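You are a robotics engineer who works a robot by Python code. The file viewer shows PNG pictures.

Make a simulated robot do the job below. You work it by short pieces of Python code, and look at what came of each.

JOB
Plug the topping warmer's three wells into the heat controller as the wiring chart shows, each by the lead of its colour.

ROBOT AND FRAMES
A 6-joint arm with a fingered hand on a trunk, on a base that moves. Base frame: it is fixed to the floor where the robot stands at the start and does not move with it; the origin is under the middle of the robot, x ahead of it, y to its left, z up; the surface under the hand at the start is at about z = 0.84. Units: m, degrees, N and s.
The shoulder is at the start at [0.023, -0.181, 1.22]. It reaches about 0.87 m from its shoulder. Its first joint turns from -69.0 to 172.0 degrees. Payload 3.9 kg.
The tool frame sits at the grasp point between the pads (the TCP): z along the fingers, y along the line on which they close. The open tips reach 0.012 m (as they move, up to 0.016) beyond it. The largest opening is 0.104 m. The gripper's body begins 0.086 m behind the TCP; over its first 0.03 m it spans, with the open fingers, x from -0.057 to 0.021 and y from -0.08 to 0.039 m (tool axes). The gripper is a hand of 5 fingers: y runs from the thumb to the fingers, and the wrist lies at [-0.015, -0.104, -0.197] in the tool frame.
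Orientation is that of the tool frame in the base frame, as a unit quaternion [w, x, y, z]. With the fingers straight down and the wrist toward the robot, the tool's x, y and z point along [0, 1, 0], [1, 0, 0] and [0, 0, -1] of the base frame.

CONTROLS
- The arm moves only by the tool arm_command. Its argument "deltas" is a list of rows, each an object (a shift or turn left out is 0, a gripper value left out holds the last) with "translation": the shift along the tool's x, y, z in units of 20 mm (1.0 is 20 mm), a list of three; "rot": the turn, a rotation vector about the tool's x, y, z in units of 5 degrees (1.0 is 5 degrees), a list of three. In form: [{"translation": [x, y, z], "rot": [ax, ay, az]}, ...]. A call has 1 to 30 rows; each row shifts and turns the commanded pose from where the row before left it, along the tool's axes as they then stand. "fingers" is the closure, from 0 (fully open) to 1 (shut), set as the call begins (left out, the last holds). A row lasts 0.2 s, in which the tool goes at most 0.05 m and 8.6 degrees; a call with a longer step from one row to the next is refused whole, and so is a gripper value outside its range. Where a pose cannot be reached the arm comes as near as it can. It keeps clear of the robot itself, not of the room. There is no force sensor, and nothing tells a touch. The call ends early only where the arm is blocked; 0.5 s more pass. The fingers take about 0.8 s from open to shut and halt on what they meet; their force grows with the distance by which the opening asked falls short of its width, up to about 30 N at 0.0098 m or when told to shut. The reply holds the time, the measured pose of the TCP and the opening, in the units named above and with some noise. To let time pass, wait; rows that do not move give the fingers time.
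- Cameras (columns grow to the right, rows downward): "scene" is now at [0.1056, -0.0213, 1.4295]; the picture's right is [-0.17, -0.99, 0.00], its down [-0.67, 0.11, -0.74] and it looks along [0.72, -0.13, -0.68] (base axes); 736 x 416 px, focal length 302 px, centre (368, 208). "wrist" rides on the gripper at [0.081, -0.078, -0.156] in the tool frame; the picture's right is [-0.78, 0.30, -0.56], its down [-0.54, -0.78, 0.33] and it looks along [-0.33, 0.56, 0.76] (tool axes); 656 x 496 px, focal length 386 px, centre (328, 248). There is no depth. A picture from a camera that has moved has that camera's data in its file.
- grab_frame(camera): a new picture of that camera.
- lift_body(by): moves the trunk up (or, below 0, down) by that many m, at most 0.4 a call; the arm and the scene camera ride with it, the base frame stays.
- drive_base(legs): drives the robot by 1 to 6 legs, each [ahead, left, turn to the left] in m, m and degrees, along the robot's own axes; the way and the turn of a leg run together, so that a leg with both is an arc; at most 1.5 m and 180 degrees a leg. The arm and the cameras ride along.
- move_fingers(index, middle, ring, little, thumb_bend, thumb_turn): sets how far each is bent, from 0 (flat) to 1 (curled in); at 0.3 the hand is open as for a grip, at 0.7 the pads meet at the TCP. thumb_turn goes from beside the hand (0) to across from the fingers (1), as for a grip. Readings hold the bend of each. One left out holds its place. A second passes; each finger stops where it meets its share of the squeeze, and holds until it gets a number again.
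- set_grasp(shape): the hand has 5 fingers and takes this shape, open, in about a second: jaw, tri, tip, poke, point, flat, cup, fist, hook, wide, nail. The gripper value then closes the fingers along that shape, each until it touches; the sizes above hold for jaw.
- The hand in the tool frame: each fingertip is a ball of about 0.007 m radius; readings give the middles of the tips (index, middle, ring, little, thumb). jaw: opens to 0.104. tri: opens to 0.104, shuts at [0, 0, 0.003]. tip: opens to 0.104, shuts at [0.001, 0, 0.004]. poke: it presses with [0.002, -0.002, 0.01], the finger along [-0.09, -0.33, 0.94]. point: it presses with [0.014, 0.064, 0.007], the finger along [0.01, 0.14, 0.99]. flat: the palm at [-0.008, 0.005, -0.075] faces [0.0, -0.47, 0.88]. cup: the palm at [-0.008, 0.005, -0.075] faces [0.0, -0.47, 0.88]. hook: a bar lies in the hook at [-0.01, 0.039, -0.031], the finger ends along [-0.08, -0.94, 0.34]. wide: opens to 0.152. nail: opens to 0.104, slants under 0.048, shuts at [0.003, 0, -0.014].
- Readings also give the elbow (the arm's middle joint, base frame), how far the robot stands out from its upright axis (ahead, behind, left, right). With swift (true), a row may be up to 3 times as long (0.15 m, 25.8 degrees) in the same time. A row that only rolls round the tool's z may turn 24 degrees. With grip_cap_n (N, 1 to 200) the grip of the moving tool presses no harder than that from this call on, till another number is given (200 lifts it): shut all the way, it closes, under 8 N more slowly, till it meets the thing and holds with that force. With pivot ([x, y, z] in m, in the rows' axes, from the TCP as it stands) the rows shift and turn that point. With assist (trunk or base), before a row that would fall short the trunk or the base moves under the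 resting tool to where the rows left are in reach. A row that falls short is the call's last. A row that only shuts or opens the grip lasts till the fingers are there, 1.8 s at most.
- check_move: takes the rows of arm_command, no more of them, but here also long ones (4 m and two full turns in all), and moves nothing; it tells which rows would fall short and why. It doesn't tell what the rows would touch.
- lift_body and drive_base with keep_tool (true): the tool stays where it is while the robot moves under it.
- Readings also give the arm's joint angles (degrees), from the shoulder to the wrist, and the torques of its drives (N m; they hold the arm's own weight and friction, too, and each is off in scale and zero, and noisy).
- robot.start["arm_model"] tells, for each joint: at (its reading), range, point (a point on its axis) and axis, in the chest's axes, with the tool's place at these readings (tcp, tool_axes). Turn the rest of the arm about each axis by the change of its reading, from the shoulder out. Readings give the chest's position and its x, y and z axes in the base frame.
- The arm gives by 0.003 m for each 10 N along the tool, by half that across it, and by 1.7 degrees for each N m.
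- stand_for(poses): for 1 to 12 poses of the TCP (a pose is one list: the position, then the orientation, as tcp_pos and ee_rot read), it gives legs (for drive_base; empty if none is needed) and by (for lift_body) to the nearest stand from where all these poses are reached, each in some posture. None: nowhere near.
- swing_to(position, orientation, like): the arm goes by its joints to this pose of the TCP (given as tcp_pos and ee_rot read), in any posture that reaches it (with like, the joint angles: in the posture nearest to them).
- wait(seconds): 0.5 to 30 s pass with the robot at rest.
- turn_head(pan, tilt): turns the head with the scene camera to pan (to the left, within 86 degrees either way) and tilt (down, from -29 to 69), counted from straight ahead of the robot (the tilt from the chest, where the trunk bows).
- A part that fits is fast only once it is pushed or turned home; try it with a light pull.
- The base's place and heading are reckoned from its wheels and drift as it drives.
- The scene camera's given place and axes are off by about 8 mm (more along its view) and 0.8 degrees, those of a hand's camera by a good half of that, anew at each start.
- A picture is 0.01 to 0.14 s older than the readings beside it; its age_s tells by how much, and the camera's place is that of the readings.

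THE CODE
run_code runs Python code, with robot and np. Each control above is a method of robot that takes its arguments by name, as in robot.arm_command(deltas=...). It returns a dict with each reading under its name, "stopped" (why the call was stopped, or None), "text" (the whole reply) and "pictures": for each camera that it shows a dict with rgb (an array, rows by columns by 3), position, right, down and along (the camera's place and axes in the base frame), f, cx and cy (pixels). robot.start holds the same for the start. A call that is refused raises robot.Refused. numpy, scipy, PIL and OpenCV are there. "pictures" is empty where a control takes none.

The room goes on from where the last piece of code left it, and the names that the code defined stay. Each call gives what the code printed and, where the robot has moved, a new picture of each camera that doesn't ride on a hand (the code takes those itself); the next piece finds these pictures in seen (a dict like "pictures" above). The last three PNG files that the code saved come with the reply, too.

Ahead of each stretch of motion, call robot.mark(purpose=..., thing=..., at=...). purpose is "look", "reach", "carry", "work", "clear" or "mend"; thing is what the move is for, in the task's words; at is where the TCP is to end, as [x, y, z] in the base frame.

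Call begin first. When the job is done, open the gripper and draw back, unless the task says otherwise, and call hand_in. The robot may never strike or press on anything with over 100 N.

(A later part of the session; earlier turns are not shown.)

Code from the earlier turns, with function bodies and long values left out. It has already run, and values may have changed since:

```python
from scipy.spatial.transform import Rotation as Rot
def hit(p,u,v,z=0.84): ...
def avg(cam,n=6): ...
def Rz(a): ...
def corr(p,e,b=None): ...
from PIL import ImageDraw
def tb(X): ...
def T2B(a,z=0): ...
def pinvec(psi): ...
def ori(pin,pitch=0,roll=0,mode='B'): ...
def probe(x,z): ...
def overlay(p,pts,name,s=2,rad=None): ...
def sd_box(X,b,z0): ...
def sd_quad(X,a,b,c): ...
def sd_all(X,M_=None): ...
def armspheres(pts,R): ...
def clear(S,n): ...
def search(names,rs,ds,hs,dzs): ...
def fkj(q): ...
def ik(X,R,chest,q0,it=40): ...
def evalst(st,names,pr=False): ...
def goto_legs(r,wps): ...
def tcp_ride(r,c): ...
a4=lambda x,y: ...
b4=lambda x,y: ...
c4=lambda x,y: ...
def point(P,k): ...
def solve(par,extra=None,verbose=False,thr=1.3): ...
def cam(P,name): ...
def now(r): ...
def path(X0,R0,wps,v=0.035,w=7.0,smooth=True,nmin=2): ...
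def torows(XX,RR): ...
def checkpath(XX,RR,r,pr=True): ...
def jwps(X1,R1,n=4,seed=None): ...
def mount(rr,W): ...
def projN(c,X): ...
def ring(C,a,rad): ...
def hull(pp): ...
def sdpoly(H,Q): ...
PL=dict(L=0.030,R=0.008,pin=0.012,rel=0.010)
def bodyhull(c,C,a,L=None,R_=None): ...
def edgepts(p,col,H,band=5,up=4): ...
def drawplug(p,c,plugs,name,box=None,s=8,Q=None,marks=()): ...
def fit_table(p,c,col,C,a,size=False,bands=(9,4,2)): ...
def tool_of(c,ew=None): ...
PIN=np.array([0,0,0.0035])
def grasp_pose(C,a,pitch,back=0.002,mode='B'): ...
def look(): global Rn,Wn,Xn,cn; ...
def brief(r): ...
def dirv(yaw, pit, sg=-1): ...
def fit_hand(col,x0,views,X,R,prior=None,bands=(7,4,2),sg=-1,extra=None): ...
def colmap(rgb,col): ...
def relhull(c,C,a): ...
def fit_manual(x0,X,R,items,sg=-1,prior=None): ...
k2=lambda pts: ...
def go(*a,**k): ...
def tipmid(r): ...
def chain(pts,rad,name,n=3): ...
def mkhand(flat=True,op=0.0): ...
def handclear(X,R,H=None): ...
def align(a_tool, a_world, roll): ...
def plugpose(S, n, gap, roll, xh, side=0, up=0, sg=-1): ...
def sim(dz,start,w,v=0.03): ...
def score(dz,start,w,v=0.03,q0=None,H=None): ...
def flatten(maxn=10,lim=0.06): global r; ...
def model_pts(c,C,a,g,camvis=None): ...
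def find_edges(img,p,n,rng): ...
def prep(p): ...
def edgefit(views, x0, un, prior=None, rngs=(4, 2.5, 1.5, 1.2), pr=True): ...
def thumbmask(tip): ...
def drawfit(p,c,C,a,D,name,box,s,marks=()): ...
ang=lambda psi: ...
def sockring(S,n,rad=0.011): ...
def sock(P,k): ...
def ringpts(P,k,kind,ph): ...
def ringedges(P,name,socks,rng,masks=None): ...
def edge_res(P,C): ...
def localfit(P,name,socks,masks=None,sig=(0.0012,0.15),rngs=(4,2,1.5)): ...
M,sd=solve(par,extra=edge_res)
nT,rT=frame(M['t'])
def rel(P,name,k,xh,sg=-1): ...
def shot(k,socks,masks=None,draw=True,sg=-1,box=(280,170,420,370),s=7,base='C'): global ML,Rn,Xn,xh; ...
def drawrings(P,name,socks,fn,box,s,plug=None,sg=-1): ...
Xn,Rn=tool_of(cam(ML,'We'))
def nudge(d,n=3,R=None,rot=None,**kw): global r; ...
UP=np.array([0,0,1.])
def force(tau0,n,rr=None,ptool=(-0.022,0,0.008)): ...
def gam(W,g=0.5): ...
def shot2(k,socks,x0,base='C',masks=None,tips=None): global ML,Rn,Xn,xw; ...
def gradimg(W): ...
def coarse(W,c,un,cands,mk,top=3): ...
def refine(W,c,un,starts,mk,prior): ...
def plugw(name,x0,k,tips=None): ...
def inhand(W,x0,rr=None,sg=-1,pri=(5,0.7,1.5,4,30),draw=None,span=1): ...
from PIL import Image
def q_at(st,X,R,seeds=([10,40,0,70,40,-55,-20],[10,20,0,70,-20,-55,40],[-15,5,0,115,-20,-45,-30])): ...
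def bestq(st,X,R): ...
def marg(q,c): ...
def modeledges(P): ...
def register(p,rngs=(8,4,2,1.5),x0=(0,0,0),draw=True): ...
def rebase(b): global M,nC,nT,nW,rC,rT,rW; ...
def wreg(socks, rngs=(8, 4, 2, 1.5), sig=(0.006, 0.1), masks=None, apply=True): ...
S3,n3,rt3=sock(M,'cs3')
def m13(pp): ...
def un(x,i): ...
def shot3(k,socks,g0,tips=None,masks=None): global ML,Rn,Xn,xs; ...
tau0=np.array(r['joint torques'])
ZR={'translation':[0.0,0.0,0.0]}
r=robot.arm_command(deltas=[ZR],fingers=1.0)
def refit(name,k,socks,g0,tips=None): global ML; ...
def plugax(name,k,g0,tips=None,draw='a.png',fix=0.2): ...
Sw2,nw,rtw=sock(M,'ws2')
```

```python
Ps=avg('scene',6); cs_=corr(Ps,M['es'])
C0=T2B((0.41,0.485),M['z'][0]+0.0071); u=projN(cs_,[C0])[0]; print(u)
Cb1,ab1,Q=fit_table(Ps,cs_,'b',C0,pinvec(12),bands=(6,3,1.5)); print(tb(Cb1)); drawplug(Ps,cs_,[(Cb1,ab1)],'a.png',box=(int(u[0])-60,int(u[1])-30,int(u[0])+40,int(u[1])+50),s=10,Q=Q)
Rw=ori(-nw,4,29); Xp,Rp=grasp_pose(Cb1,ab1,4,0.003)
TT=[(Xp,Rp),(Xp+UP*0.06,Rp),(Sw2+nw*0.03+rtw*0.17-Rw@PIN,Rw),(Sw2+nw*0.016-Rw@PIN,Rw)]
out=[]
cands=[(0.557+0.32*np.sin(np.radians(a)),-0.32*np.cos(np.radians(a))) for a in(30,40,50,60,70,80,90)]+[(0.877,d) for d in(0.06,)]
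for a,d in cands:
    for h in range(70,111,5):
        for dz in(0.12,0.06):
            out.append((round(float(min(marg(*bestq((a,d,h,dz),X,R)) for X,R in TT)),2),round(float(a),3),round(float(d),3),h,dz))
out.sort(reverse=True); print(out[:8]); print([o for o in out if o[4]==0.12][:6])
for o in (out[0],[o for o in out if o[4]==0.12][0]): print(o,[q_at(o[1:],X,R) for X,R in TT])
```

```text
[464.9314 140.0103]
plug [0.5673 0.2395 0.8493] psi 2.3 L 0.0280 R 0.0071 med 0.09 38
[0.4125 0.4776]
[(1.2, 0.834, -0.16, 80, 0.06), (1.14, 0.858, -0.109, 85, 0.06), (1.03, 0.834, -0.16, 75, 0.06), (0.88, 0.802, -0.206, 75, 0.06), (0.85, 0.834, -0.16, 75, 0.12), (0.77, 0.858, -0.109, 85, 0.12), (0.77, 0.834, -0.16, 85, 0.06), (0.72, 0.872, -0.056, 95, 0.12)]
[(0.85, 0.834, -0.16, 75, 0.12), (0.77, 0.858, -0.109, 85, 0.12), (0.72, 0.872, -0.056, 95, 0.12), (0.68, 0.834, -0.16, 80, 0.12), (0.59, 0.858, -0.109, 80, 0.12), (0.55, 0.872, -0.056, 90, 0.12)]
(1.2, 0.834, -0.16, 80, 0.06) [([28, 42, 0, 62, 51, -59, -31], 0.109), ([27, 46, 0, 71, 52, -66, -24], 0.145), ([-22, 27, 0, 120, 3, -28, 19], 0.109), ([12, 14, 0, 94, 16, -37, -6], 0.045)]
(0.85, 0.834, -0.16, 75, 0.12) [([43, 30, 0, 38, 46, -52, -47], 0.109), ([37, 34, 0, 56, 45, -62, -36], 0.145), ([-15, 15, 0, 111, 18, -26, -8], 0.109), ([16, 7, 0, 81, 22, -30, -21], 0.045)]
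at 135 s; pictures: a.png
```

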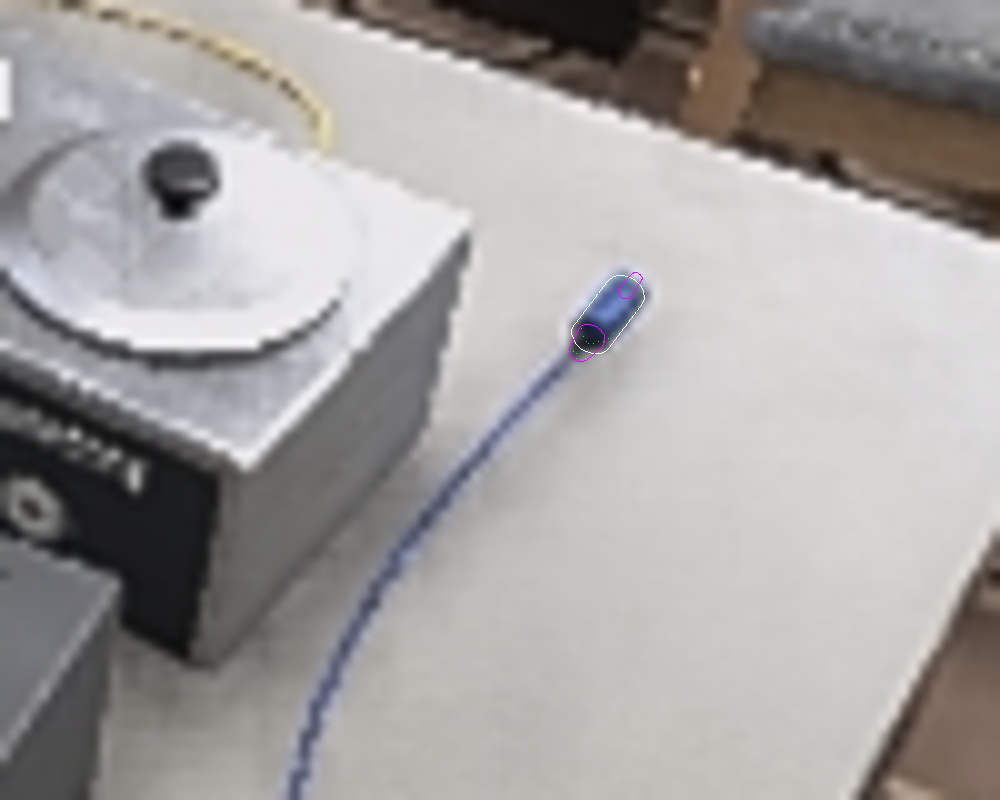

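```python
for nm,px in(('wall',(650,170)),('wall2',(600,143)),('tablefoot',(545,185)),('chairleg',(618,210)),('chairleg2',(528,187))): print(nm,tb(hit(cs_,*px,z=0.0)).round(2))
X0,R0=now(r)
Xa=X0+UP*0.022+n3*0.004
robot.mark(purpose='clear',thing='blue lead plug in 160 F',at=list(map(float,Xa)))
r=robot.arm_command(deltas=[ZR],fingers=0.7); print(r['time_s'],r['opening'])
go([(X0+UP*0.035+n3*0.004,ori(-n3,28,5))],v=0.014,w=5)
shot3('cs3',['cs0','cs1','cs2','cs3'],0,tips=False)
```

```text
wall [1.4  1.92]
wall2 [1.06 2.05]
tablefoot [0.82 1.4 ]
chairleg [1.25 1.42]
chairleg2 [0.73 1.32]
136.9 0.0318
rows 3 ikerr 0.0 arm (0.096, 'ctrl', 'wrist', 0) hand (0.005, 'ctrl', 'ring', 1) 
 qmin [ -7.   5.   0. 104. -10. -59. -33.] qmax [ -5.  13.   0. 113.   7. -43. -30.] dqmax 6.0
{'stopped': None, 'time_s': 137.9, 'tcp_pos': [0.9784, 0.0509, 0.9172], 'ee_rot': [0.017, 0.963, -0.114, -0.245], 'opening': 0.0318, 'bend': [0.57, 0.93, 0.95, 0.96, 0.57, 1.0], 'joint angles': [-4.8, 13.0, 0.0, 113.3, 6.9, -58.6, -29.8], 'joint torques': [6.44, 4.3, 0.38, 5.16, -0.85, 0.82, 0.06], 'chest position': [1.5277, 0.2247, 1.342]}
!! ["joints allow a turn about the tool's z of: [30.0, -90.0]"]
 err mm [-1.9  1.7 -0.8] deg [-0.08  0.02  0.31]
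S21 corr [ 0.4   0.06  0.86 -0.21  0.07  0.06] rms px 0.12 [('cs0', 'o', 28), ('cs0', 'h', 10), ('cs1', 'o', 28), ('cs1', 'h', 10), ('cs2', 'o', 28), ('cs2', 'h', 10), ('cs3', 'o', 18)]
plug: right -0.0 up 0.3 OFF PANEL 0.9 axis right 2.6 up 1.1 score 0.71
   index from panel 18.7 right -22.2 up 35.1 | behind centre 4.4
   thumb from panel 19.8 right 24.3 up 32.0 | behind centre 3.4
at 138 s; pictures: scene, a.png
```

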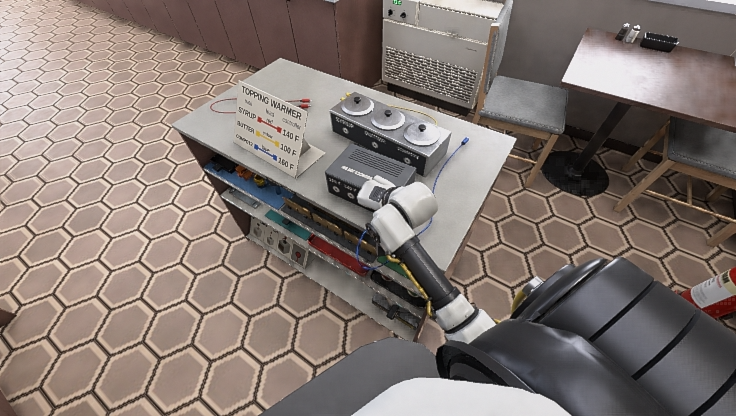

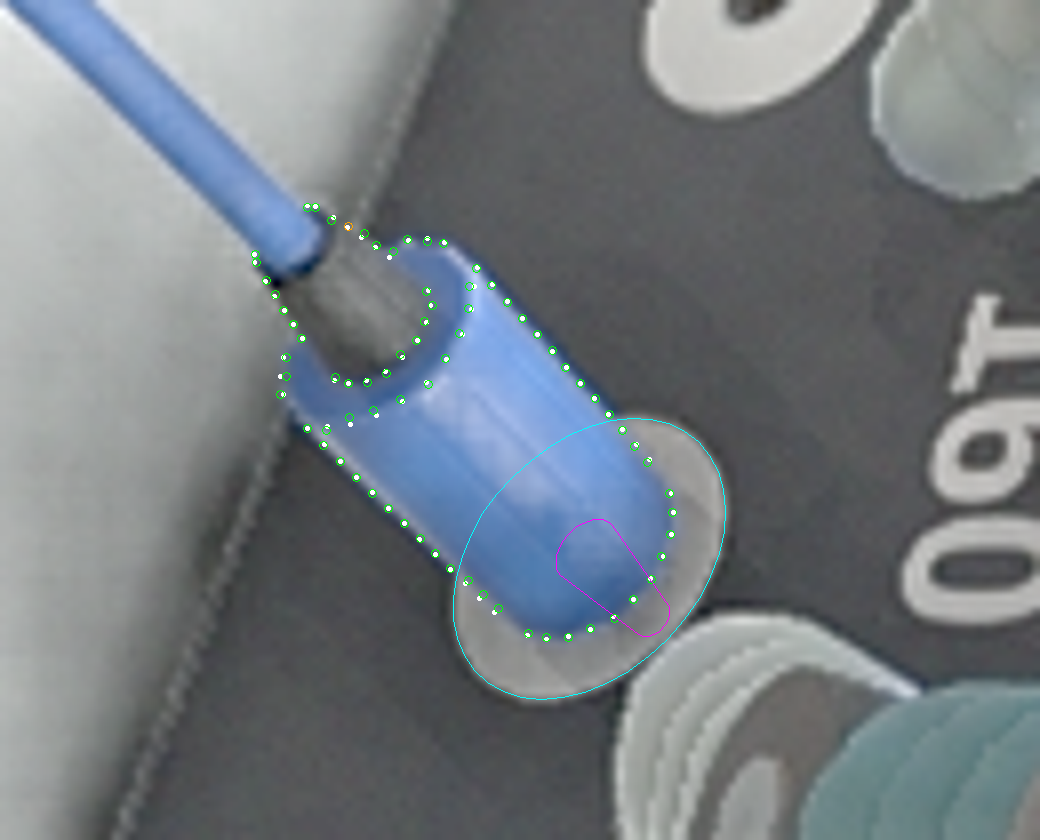

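```python
X0,R0=now(r)
Xu=np.array([*(X0-n3*0.0+rt3*0.02)[:2],1.0]); Ru=ori(Rz(-12)@(-n3),8,0)
robot.mark(purpose='clear',thing='blue lead plug in 160 F',at=list(map(float,Xu)))
go([(X0+UP*0.04+rt3*0.005,ori(Rz(-5)@(-n3),20,3)),(Xu,Ru)],v=0.03,w=7,fingers=0.73)
legs,end=goto_legs(r,[(0.85,-0.125,83)]); print(legs)
robot.mark(purpose='reach',thing='free plug of the blue lead',at=tcp_ride(r,end))
r=robot.drive_base(legs=legs); brief(r); print(r['robot x, y, heading'],end)
Ps=avg('scene',6); b=register(Ps)
look(); Image.fromarray(Wn['rgb']).resize((1312,992),Image.LANCZOS).save('w.png')
```

```text
rows 6 ikerr 0.1 arm (0.109, 'ctrl', 'wrist', 0) hand (0.012, 'ctrl', 'thumb', 0) 
 qmin [ -5.  14.   0. 113.   8. -83. -30.] qmax [  3.  30.   0. 122.  28. -58.  -2.] dqmax 7.0
{'stopped': None, 'time_s': 139.5, 'tcp_pos': [0.9829, 0.0707, 0.999], 'ee_rot': [-0.015, 0.974, -0.214, -0.067], 'opening': 0.0287, 'bend': [0.59, 0.93, 0.95, 0.96, 0.59, 1.0], 'joint angles': [3.2, 29.3, 0.0, 122.9, 26.8, -84.4, -1.7], 'joint torques': [7.16, 7.1, 0.23, 3.84, -0.85, 0.76, 0.05], 'chest position': [1.5275, 0.2247, 1.342]}
!! ["joints allow a turn about the tool's z of: [120.0, -70.0]"]
 err mm [ 0.2  0.3 -1. ] deg [-0.02 -0.12 -0.24]
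[[-0.1361726351516912, -0.37442022043645856, 18.132102124553967]]
{'stopped': None, 'time_s': 143.1, 'tcp_pos': [0.8034, 0.2222, 1.0007], 'ee_rot': [-0.004, 0.996, -0.058, -0.068], 'opening': 0.0287, 'bend': [0.59, 0.93, 0.95, 0.96, 0.59, 1.0], 'joint angles': [3.2, 29.4, 0.0, 122.9, 26.8, -84.3, -1.7], 'joint torques': [6.93, 7.51, 0.3, 3.86, -0.84, 0.78, 0.06], 'chest position': [1.2733, 0.5369, 1.342]}
[1.2673, 0.5096, -112.2] [np.float64(1.262959986811529), np.float64(0.5052562949756149), np.float64(-112.06789787544602)]
offset [  9.81 -20.5    0.17  -0.28   1.36  -0.  ] inliers 164/240 med 0.31
at 143 s; pictures: scene, s.png, w.png
```

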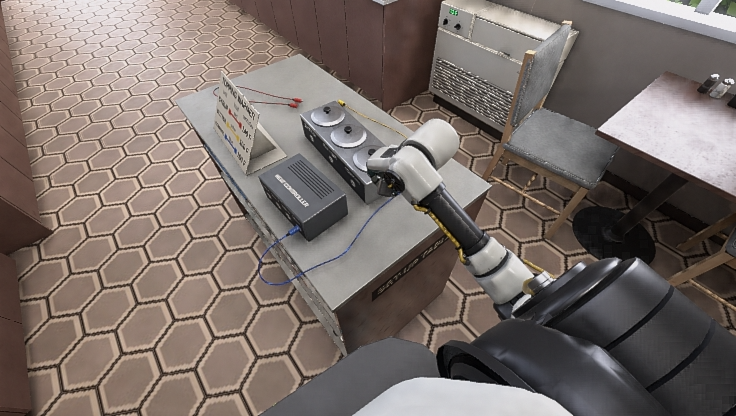

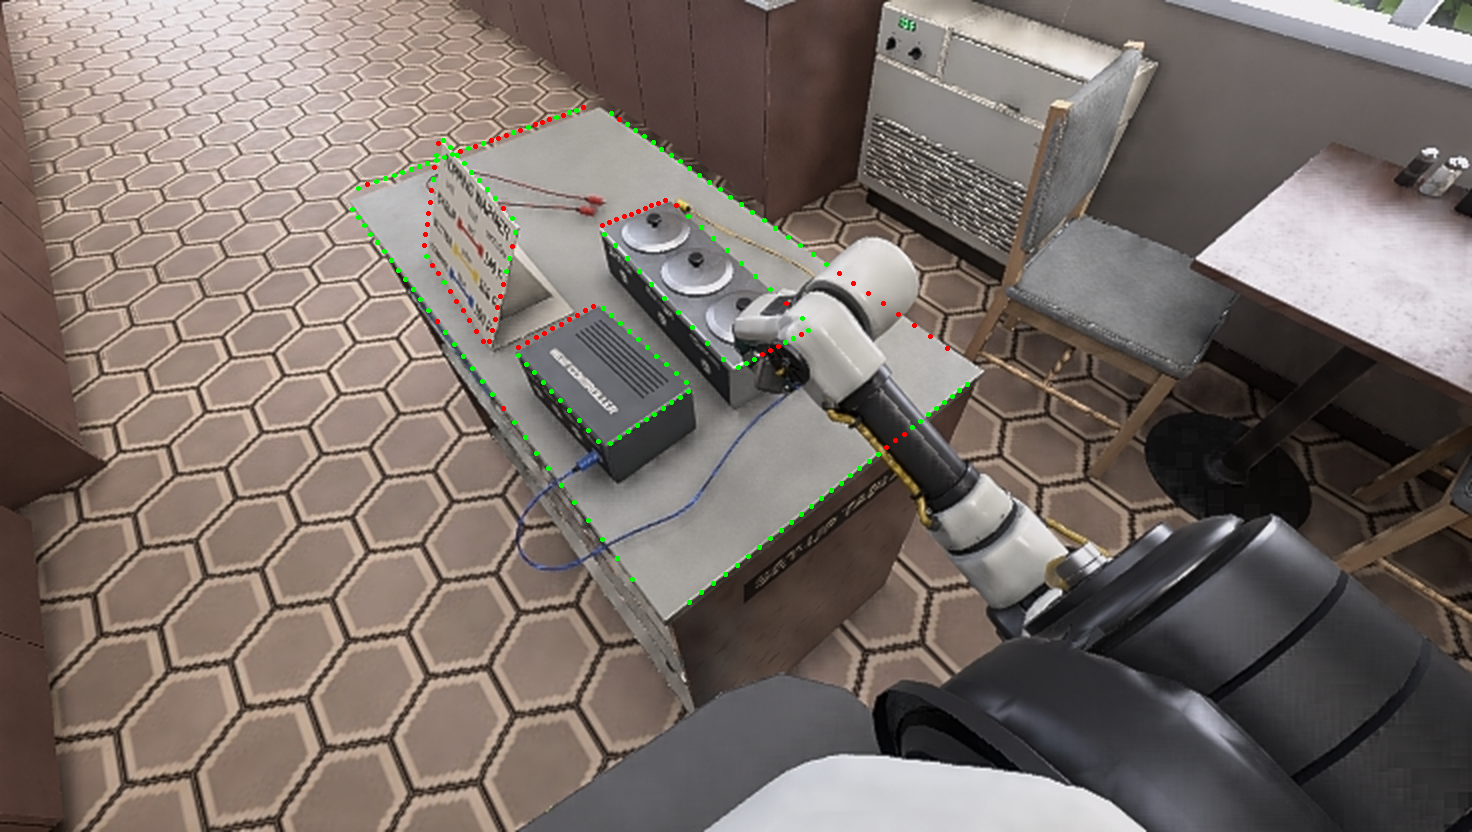

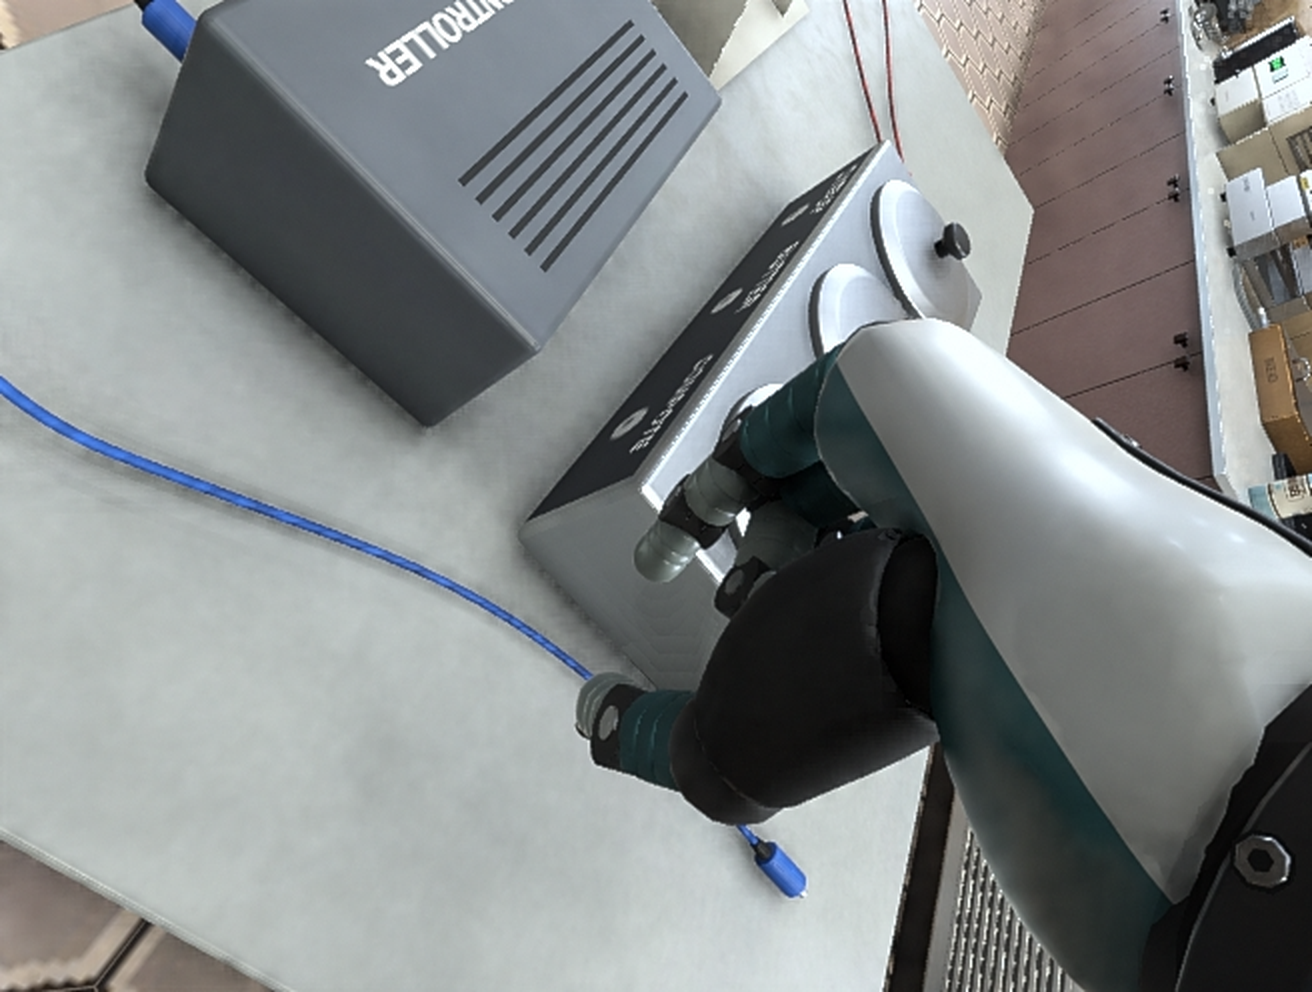

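```python
W=avg('wrist',4); c0=corr(W,M['ew']); Pn,T=modeledges(M)
im=Image.fromarray(W['rgb']).resize((1312,992),Image.LANCZOS); d=ImageDraw.Draw(im)
ok=(Pn-c0['position'])@c0['along']>0.05
for u,v in projN(c0,Pn[ok])*2: d.ellipse([u-2,v-2,u+2,v+2],fill='red')
for k in('ws0','ws1','ws2'): d.line([tuple(x) for x in projN(c0,ringpts(M,k,'o',np.linspace(0,2*np.pi,30)))*2],fill='cyan')
im.save('w.png')
```

```text
at 143 s; pictures: w.png
```

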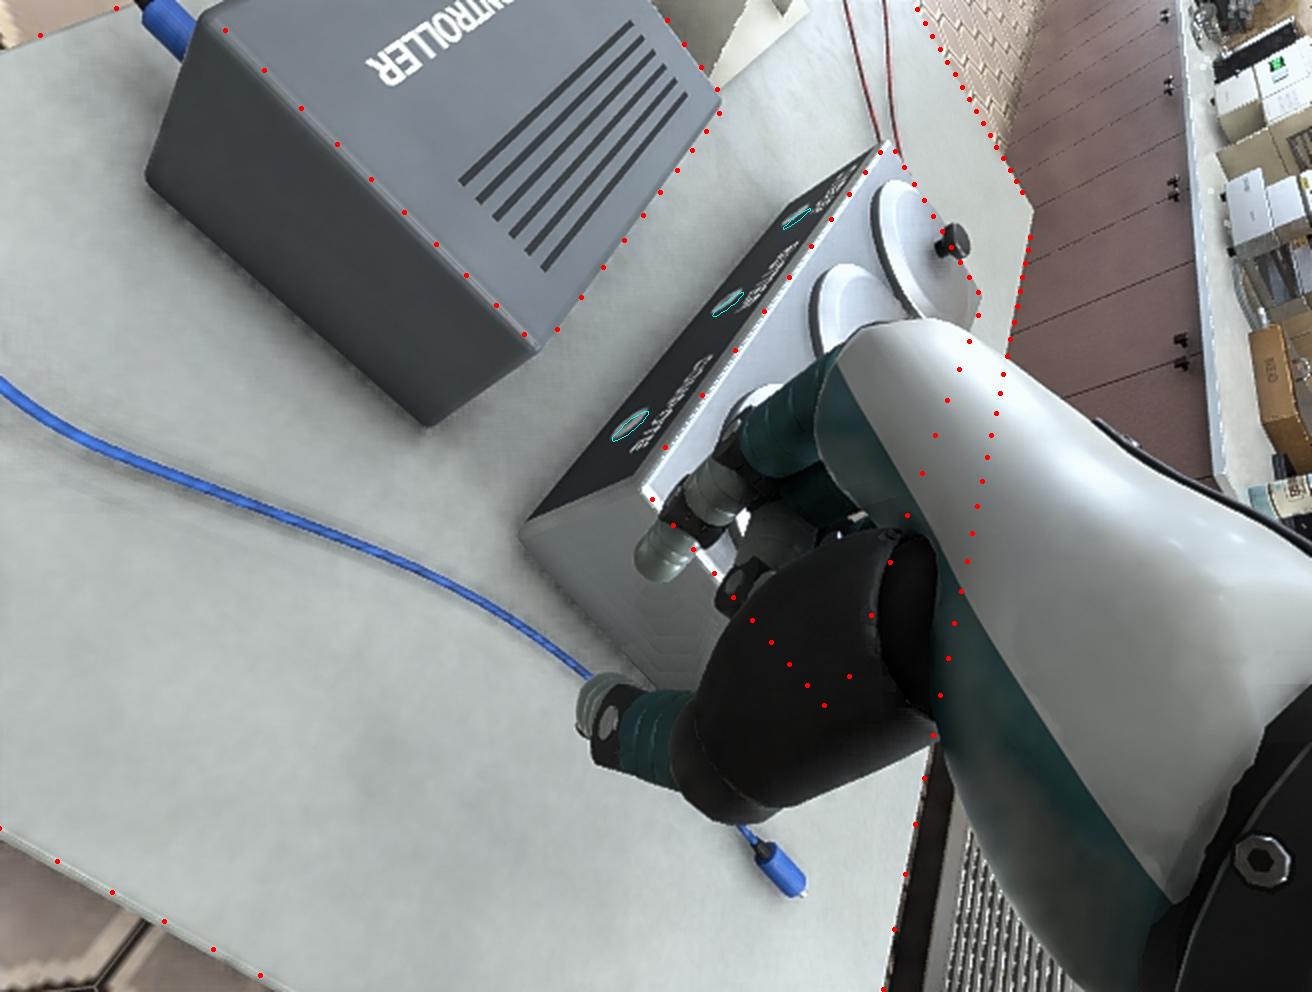

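```python
wreg(['ws0','ws1','ws2'],rngs=(3,2,1.5),sig=(0.003,0.15))
PL['R']=0.0073
C0=hit(c0,390,435,z=M['z'][0]+0.0073); Cb1,ab1,Q=fit_table(W,c0,'b',C0,pinvec(10)); print(tb(Cb1))
u=projN(c0,[Cb1])[0].astype(int); drawplug(W,c0,[(Cb1,ab1)],'b.png',box=(u[0]-45,u[1]-45,u[0]+45,u[1]+45),s=10,Q=Q)
register(Ps,rngs=(2.5,1.5),draw=False)
Xp,Rp=grasp_pose(Cb1,ab1,4,0.003)
go([(Xp+UP*0.09+nT*0.03,Rp),(Xp+UP*0.035,Rp)],v=0.035,dry=True)
```

```text
R corr [-0.48  0.47  0.42 -0.16  0.13  0.2 ] rms px 0.15 [('ws0', 'o', 19), ('ws1', 'o', 27), ('ws2', 'o', 28)]
sockets seen at + [ 1.9 -1.1  0.3]
plug [0.5655 0.238  0.8495] psi 4.7 L 0.0280 R 0.0073 med 0.13 129
[0.4111 0.4811]
offset [-0.19 -4.99 -0.34 -0.11  0.04 -0.03] inliers 213/240 med 0.16
rows 10 ikerr 0.1 arm (0.128, 'warmer', 'wrist', 10) hand (0.035, 'table', 'index', 10) 
 qmin [  3.  30.   0.  62.  28. -83. -24.] qmax [ 24.  43.   0. 122.  45. -55.   1.] dqmax 8.0
every row is in reach
at 143 s; pictures: scene, a.png, b.png
```

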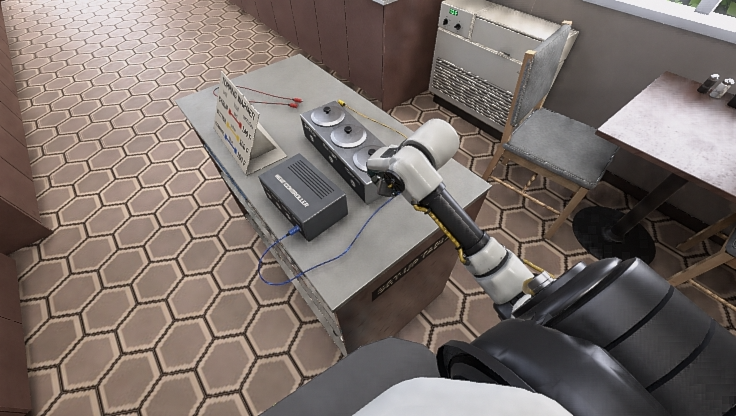

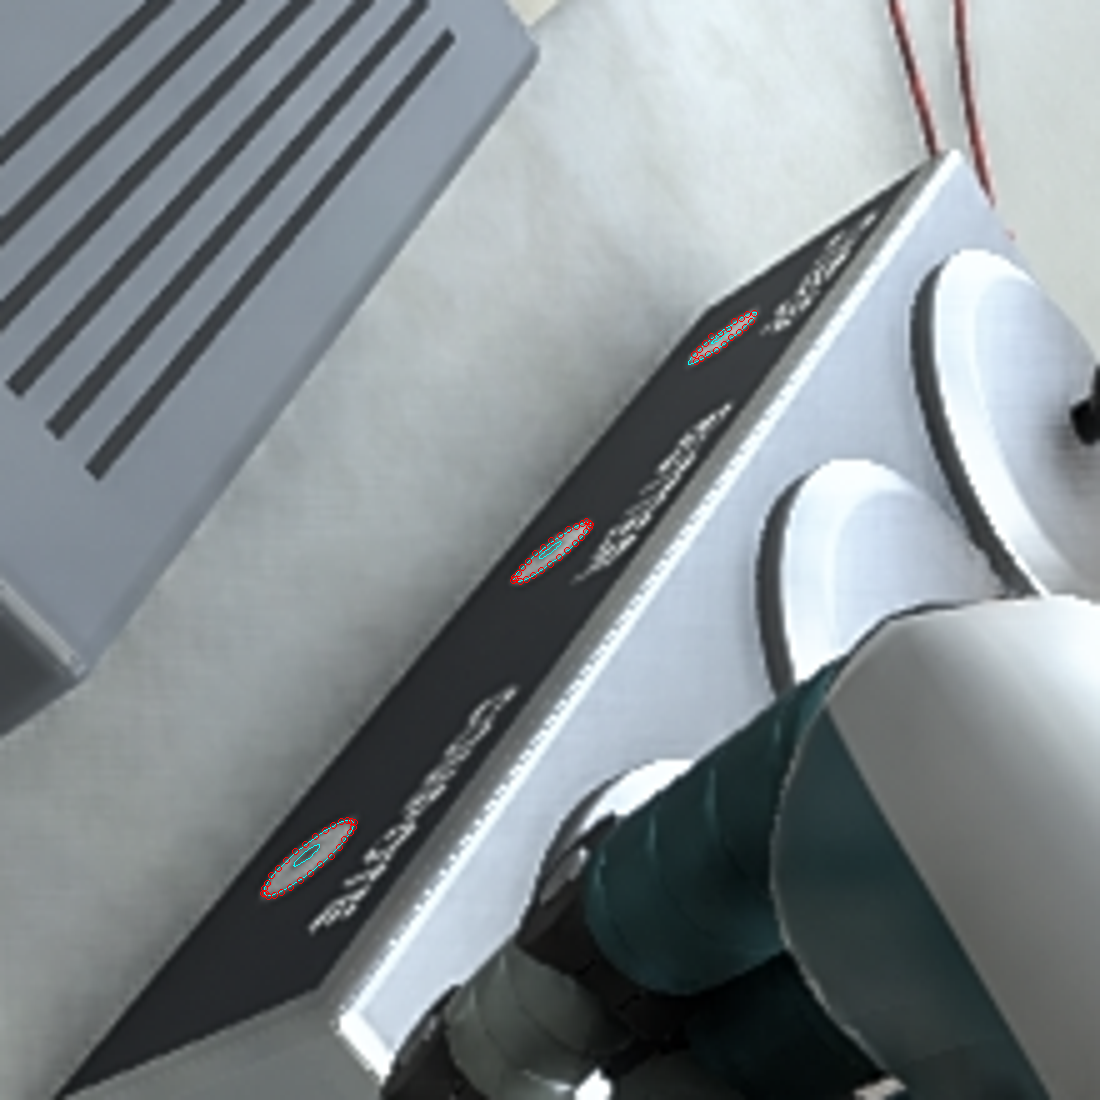

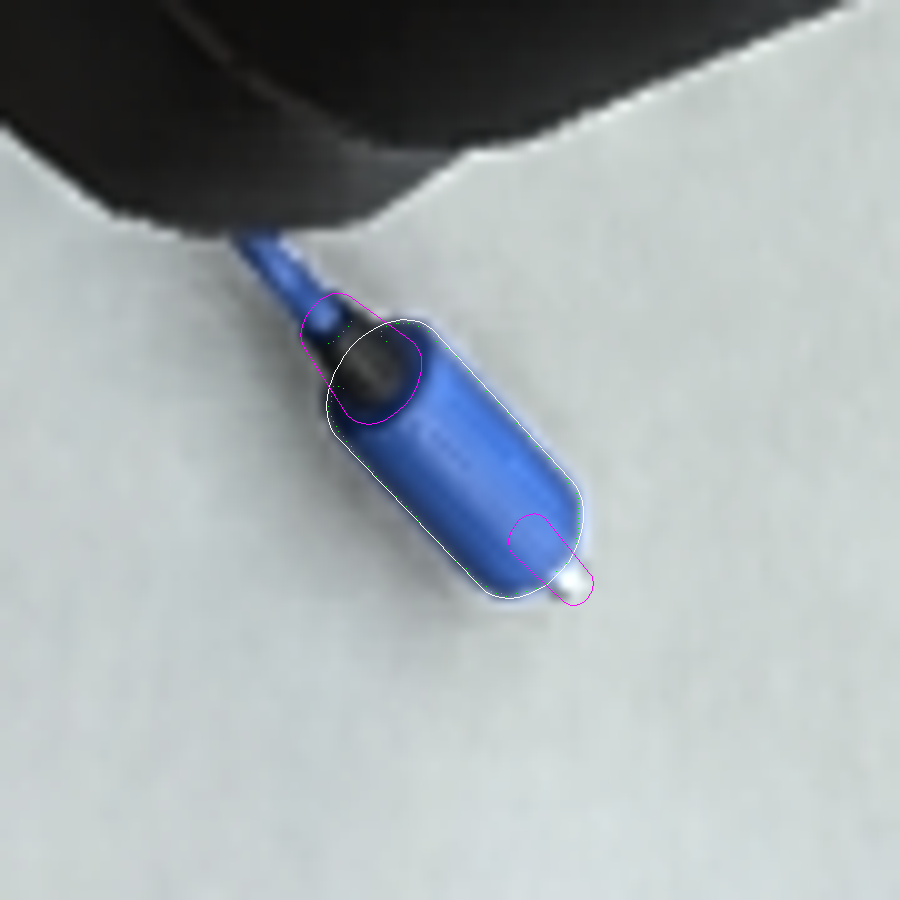

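```python
robot.mark(purpose='reach',thing='free plug of the blue lead',at=list(map(float,Xp)))
go([(Xp+UP*0.09+nT*0.03,Rp),(Xp+UP*0.03,Rp)],v=0.035)
def seeplug(col,C,a,fn='a.png',n=4):
    global Wn,cn,Xn,Rn
    Wn=avg('wrist',n); cn=corr(Wn,M['ew']); Xn,Rn=tool_of(cn)
    C,a,Q=fit_table(Wn,cn,col,C,a); u=projN(cn,[C])[0].astype(int)
    drawplug(Wn,cn,[(C,a)],fn,box=(u[0]-70,u[1]-60,u[0]+80,u[1]+60),s=8,Q=Q); print('in tool',(Rn.T@(C-Xn)*1000).round(1),(Rn.T@a).round(3)); return C,a
Cb1,ab1=seeplug('b',Cb1,ab1)
```

```text
rows 11 ikerr 0.1 arm (0.125, 'warmer', 'wrist', 11) hand (0.03, 'table', 'index', 11) 
 qmin [  3.  30.   0.  60.  28. -83. -25.] qmax [ 24.  44.   0. 122.  45. -54.   1.] dqmax 7.0
{'stopped': None, 'time_s': 146.3, 'tcp_pos': [0.5662, 0.239, 0.8847], 'ee_rot': [-0.005, 0.985, -0.17, -0.036], 'opening': 0.0286, 'bend': [0.59, 0.93, 0.95, 0.96, 0.59, 1.0], 'joint angles': [22.6, 38.6, 0.0, 63.1, 44.8, -54.7, -23.2], 'joint torques': [10.63, 11.97, 0.13, 4.17, -0.66, 0.69, 0.02], 'chest position': [1.2709, 0.5371, 1.3414]}
!! ["joints allow a turn about the tool's z of: [110.0, -30.0]"]
 err mm [-2.4  2.1  1.7] deg [-0.07  0.2   0.21]
plug [0.5652 0.2372 0.8495] psi 5.1 L 0.0280 R 0.0073 med 0.13 208
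in tool [ 0.9  2.2 33.8] [-0.998 -0.009  0.067]
at 146 s; pictures: scene, a.png
```

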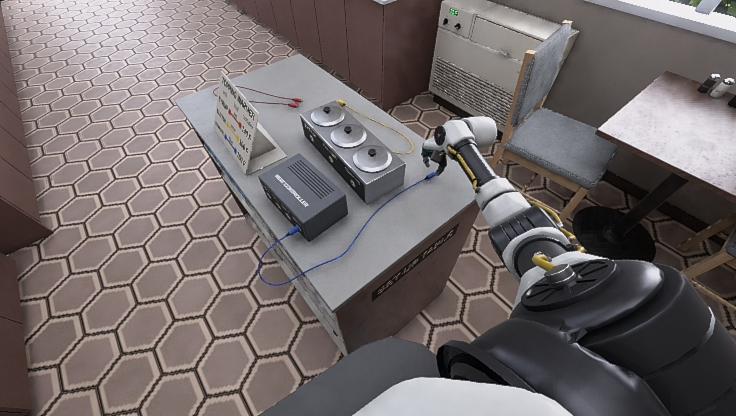

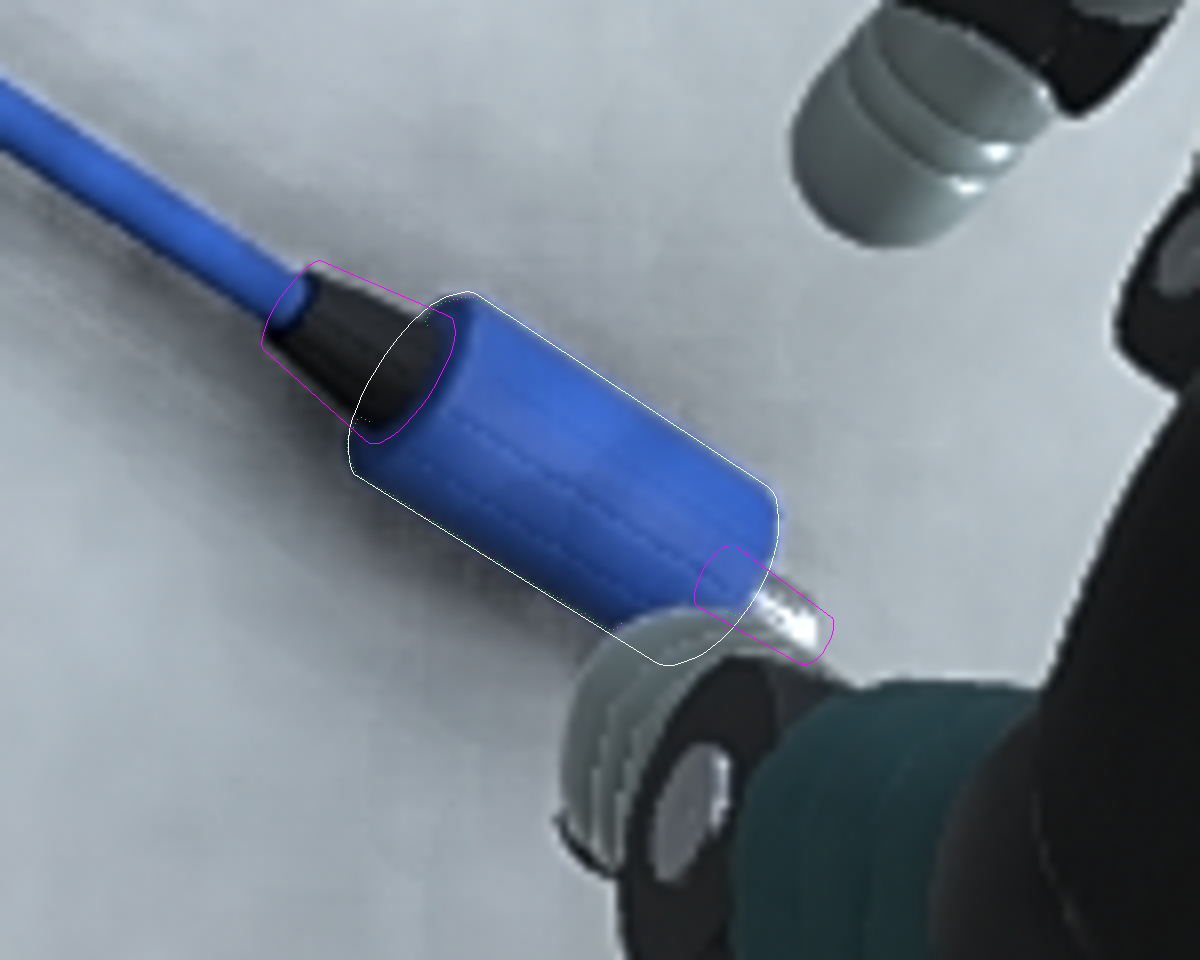

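```python
def descend(C,a,pitch,back=0.003,n=5,dz=0.0,mode='B',roll=0):
    Rp=ori(a,pitch,roll,mode); d=C-a*back+UP*dz-Rp@np.array([0.0005,0.0,0.0035])-Xn; rv=np.degrees(Rot.from_matrix(Rp@Rn.T).as_rotvec()); print('move',(d*1000).round(1),rv.round(1))
    nudge(d,n,rot=rv)
descend(Cb1,ab1,4)
Cb1,ab1=seeplug('b',Cb1,ab1); tau0=np.array(r['joint torques'])
```

```text
move [  0.5  -2.6 -30.3] [ 0.2  0.1 -0.5]
147.7 None 0.0286 [10.56, 11.23, 0.31, 4.44, -0.75, 0.76, 0.04] [0.0006, 0.02, 0.0043] [-0.0003, -0.0223, 0.0033] []
plug [0.5654 0.237  0.8495] psi 5.1 L 0.0280 R 0.0073 med 0.14 262
in tool [-4.1  0.2  5.3] [-0.998 -0.002  0.068]
at 148 s; pictures: scene, a.png
```

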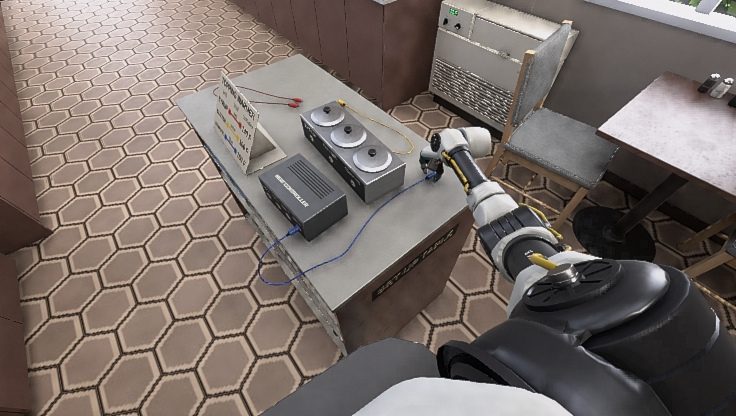

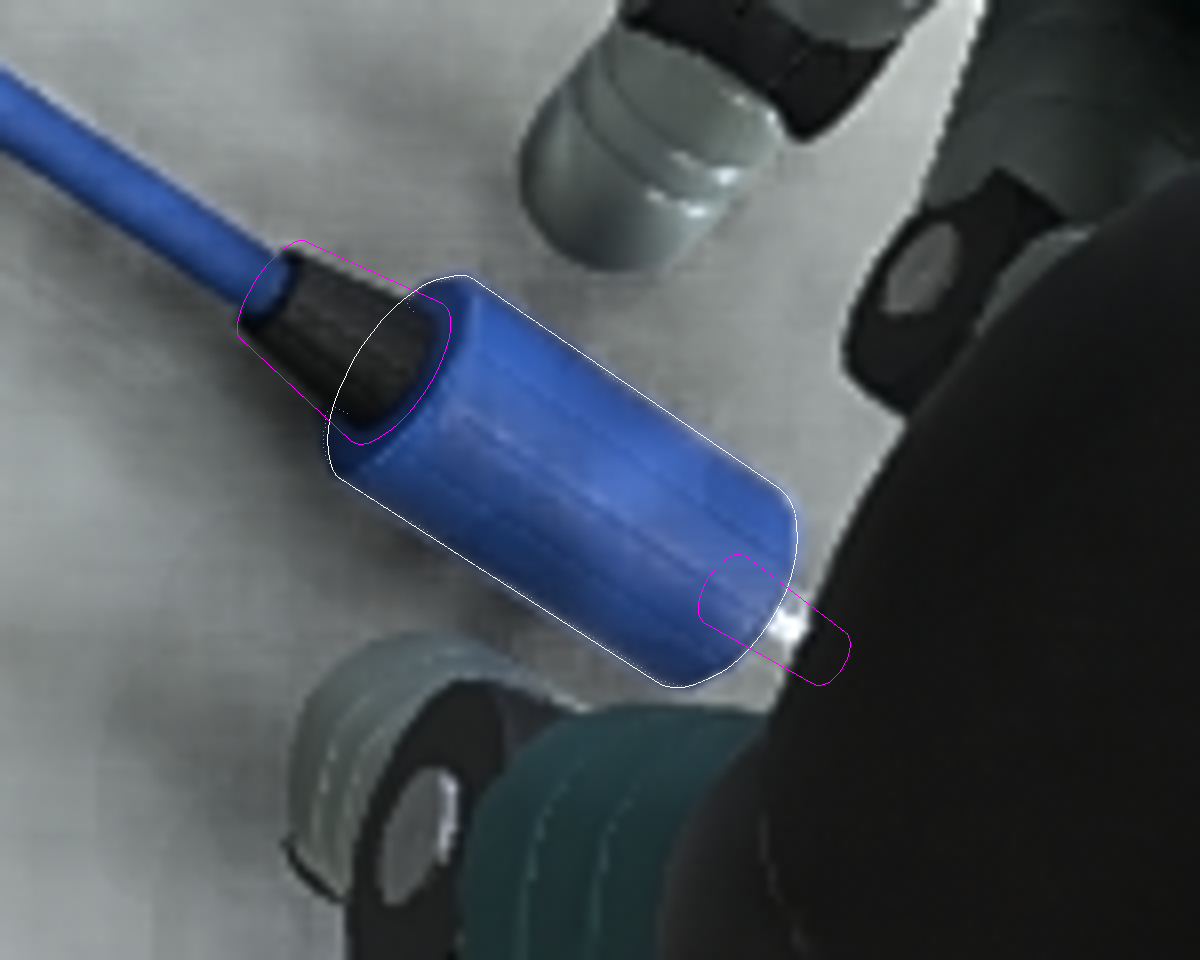

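```python
nudge(ab1*0.0012-UP*0.0013,1); print(r['tcp_pos'])
r=robot.arm_command(deltas=[ZR],fingers=1.0); brief(r); print(r['fingertips'])
GEO=np.array([27.6,7.4,9.75,4.3,2.75,0.6]); PL['L']=0.0276
look(); xh=inhand(Wn,[-2.5,0.2,3.8,0,4],draw='a.png')
```

```text
148.5 None 0.0286 [10.54, 11.81, 0.32, 4.29, -0.61, 0.67, 0.04] [0.0006, 0.02, 0.0043] [-0.0003, -0.0223, 0.0033] []
[0.5653, 0.2355, 0.8529]
{'stopped': None, 'time_s': 149.8, 'tcp_pos': [0.5659, 0.2358, 0.8527], 'ee_rot': [-0.006, 0.984, -0.174, -0.034], 'opening': 0.0108, 'bend': [0.68, 0.94, 0.96, 0.97, 0.65, 1.0], 'joint angles': [25.4, 35.8, 0.0, 55.1, 44.3, -50.6, -27.7], 'joint torques': [10.4, 10.7, 0.14, 4.2, -0.72, 0.58, 0.04], 'chest position': [1.271, 0.537, 1.3414]}
!! ["joints allow a turn about the tool's z of: [100.0, -20.0]"]
[[0.0021, 0.01, 0.0046], [-0.0097, -0.0042, -0.0491], [-0.0254, -0.0073, -0.0576], [-0.0364, -0.0071, -0.0628], [0.0007, -0.0132, 0.0018]]
in hand [-2.25 -0.81  4.23  2.1   1.  ] score 0.72 tip [-25.5   0.    4.6] pinch mid [ 1.4 -1.6  3.2]
at 150 s; pictures: scene, a.png
```

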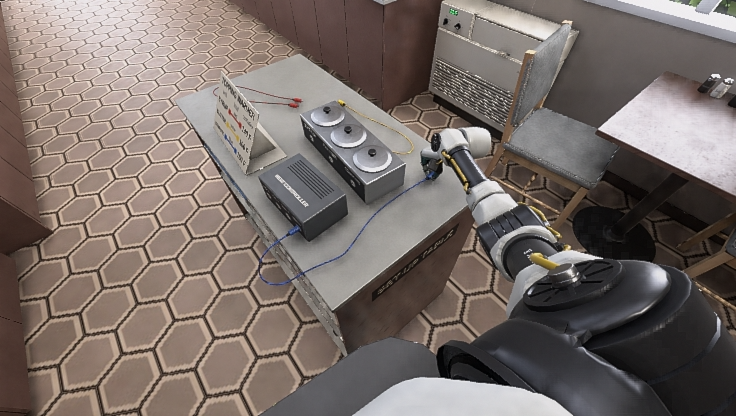

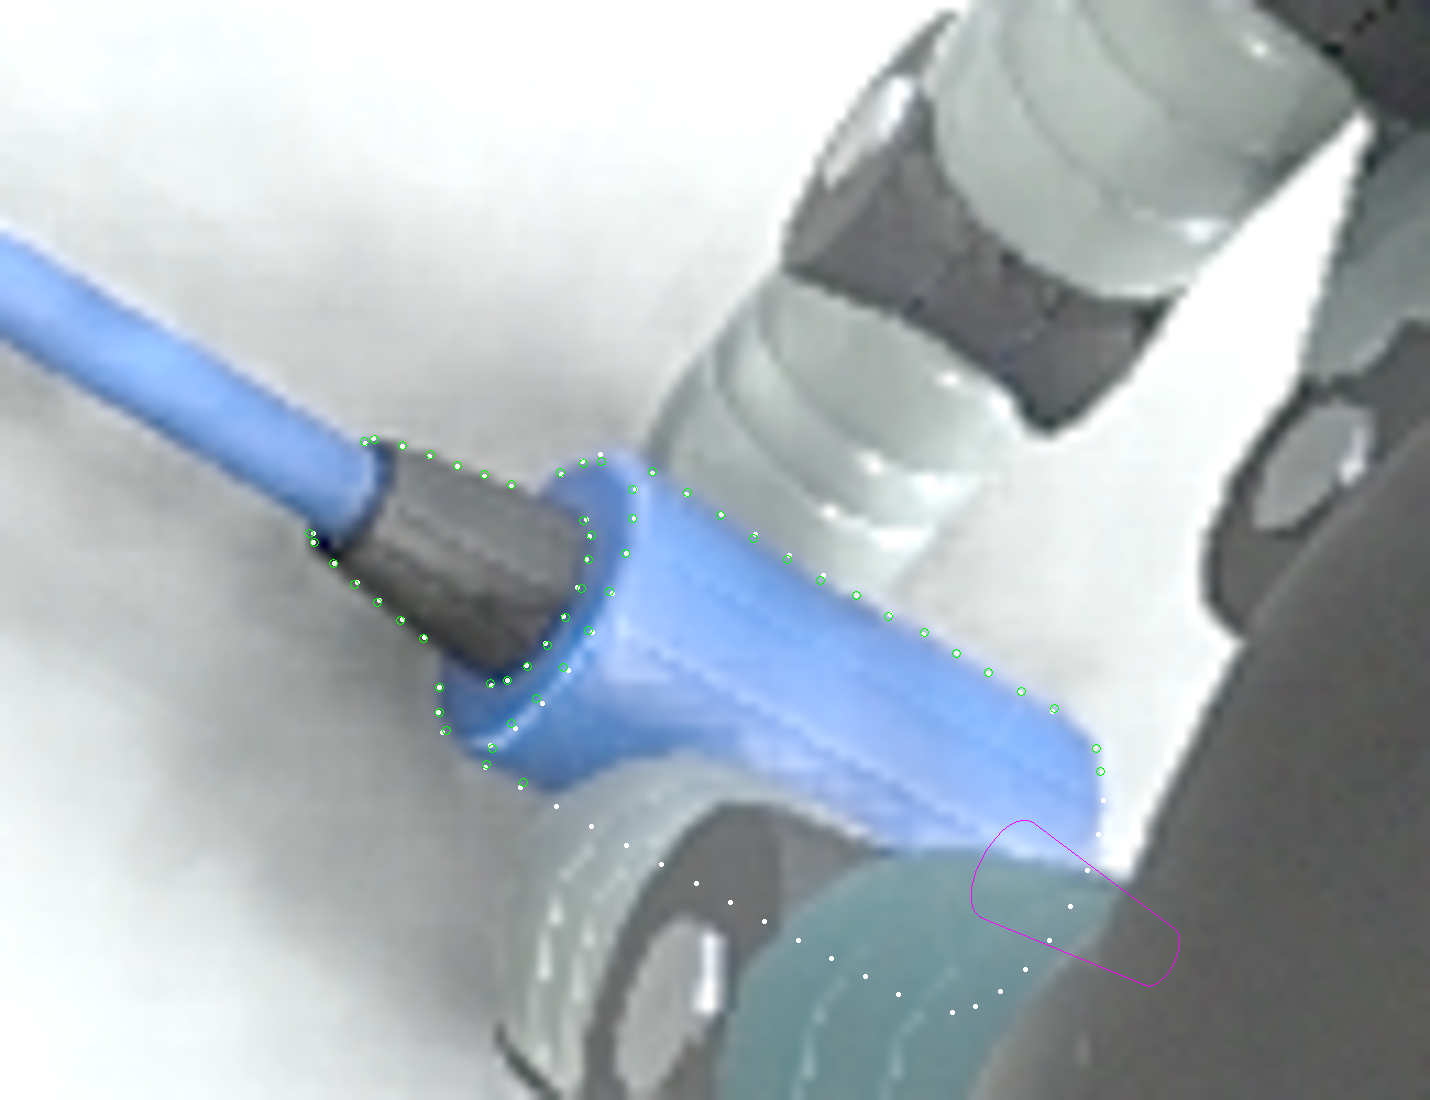

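```python
Sw2,nw,rtw=sock(M,'ws2')
robot.mark(purpose='carry',thing='blue lead plug to COMPOTE',at=list(map(float,Sw2+nw*0.03)))
nudge(UP*0.03+nT*0.012+rT*0.008,4,fingers=1.0); brief(r); print(r['fingertips'])
look(); xh=inhand(Wn,xh,draw='a.png')
```

```text
151.1 None 0.0072 [10.49, 12.32, 0.14, 3.92, -0.66, 0.65, 0.01] [0.001, 0.0099, 0.0045] [-0.0008, -0.0118, 0.0019] []
{'stopped': None, 'time_s': 151.1, 'tcp_pos': [0.5792, 0.2395, 0.8821], 'ee_rot': [-0.006, 0.984, -0.174, -0.035], 'opening': 0.0072, 'bend': [0.67, 1.0, 1.0, 1.0, 0.66, 1.0], 'joint angles': [19.1, 38.5, 0.0, 67.8, 43.2, -54.7, -19.1], 'joint torques': [10.49, 12.32, 0.14, 3.92, -0.66, 0.65, 0.01], 'chest position': [1.2711, 0.5373, 1.3414]}
!! ["joints allow a turn about the tool's z of: [110.0, -30.0]"]
[[0.001, 0.0099, 0.0045], [-0.0091, -0.0026, -0.057], [-0.0255, -0.0048, -0.0646], [-0.0372, -0.0058, -0.0719], [-0.0008, -0.0118, 0.0019]]
in hand [-3.46  0.18  5.47  1.58  0.23] score 0.79 tip [-26.7   0.8   5.6] pinch mid [ 0.1 -0.9  3.2]
at 151 s; pictures: scene, a.png
```

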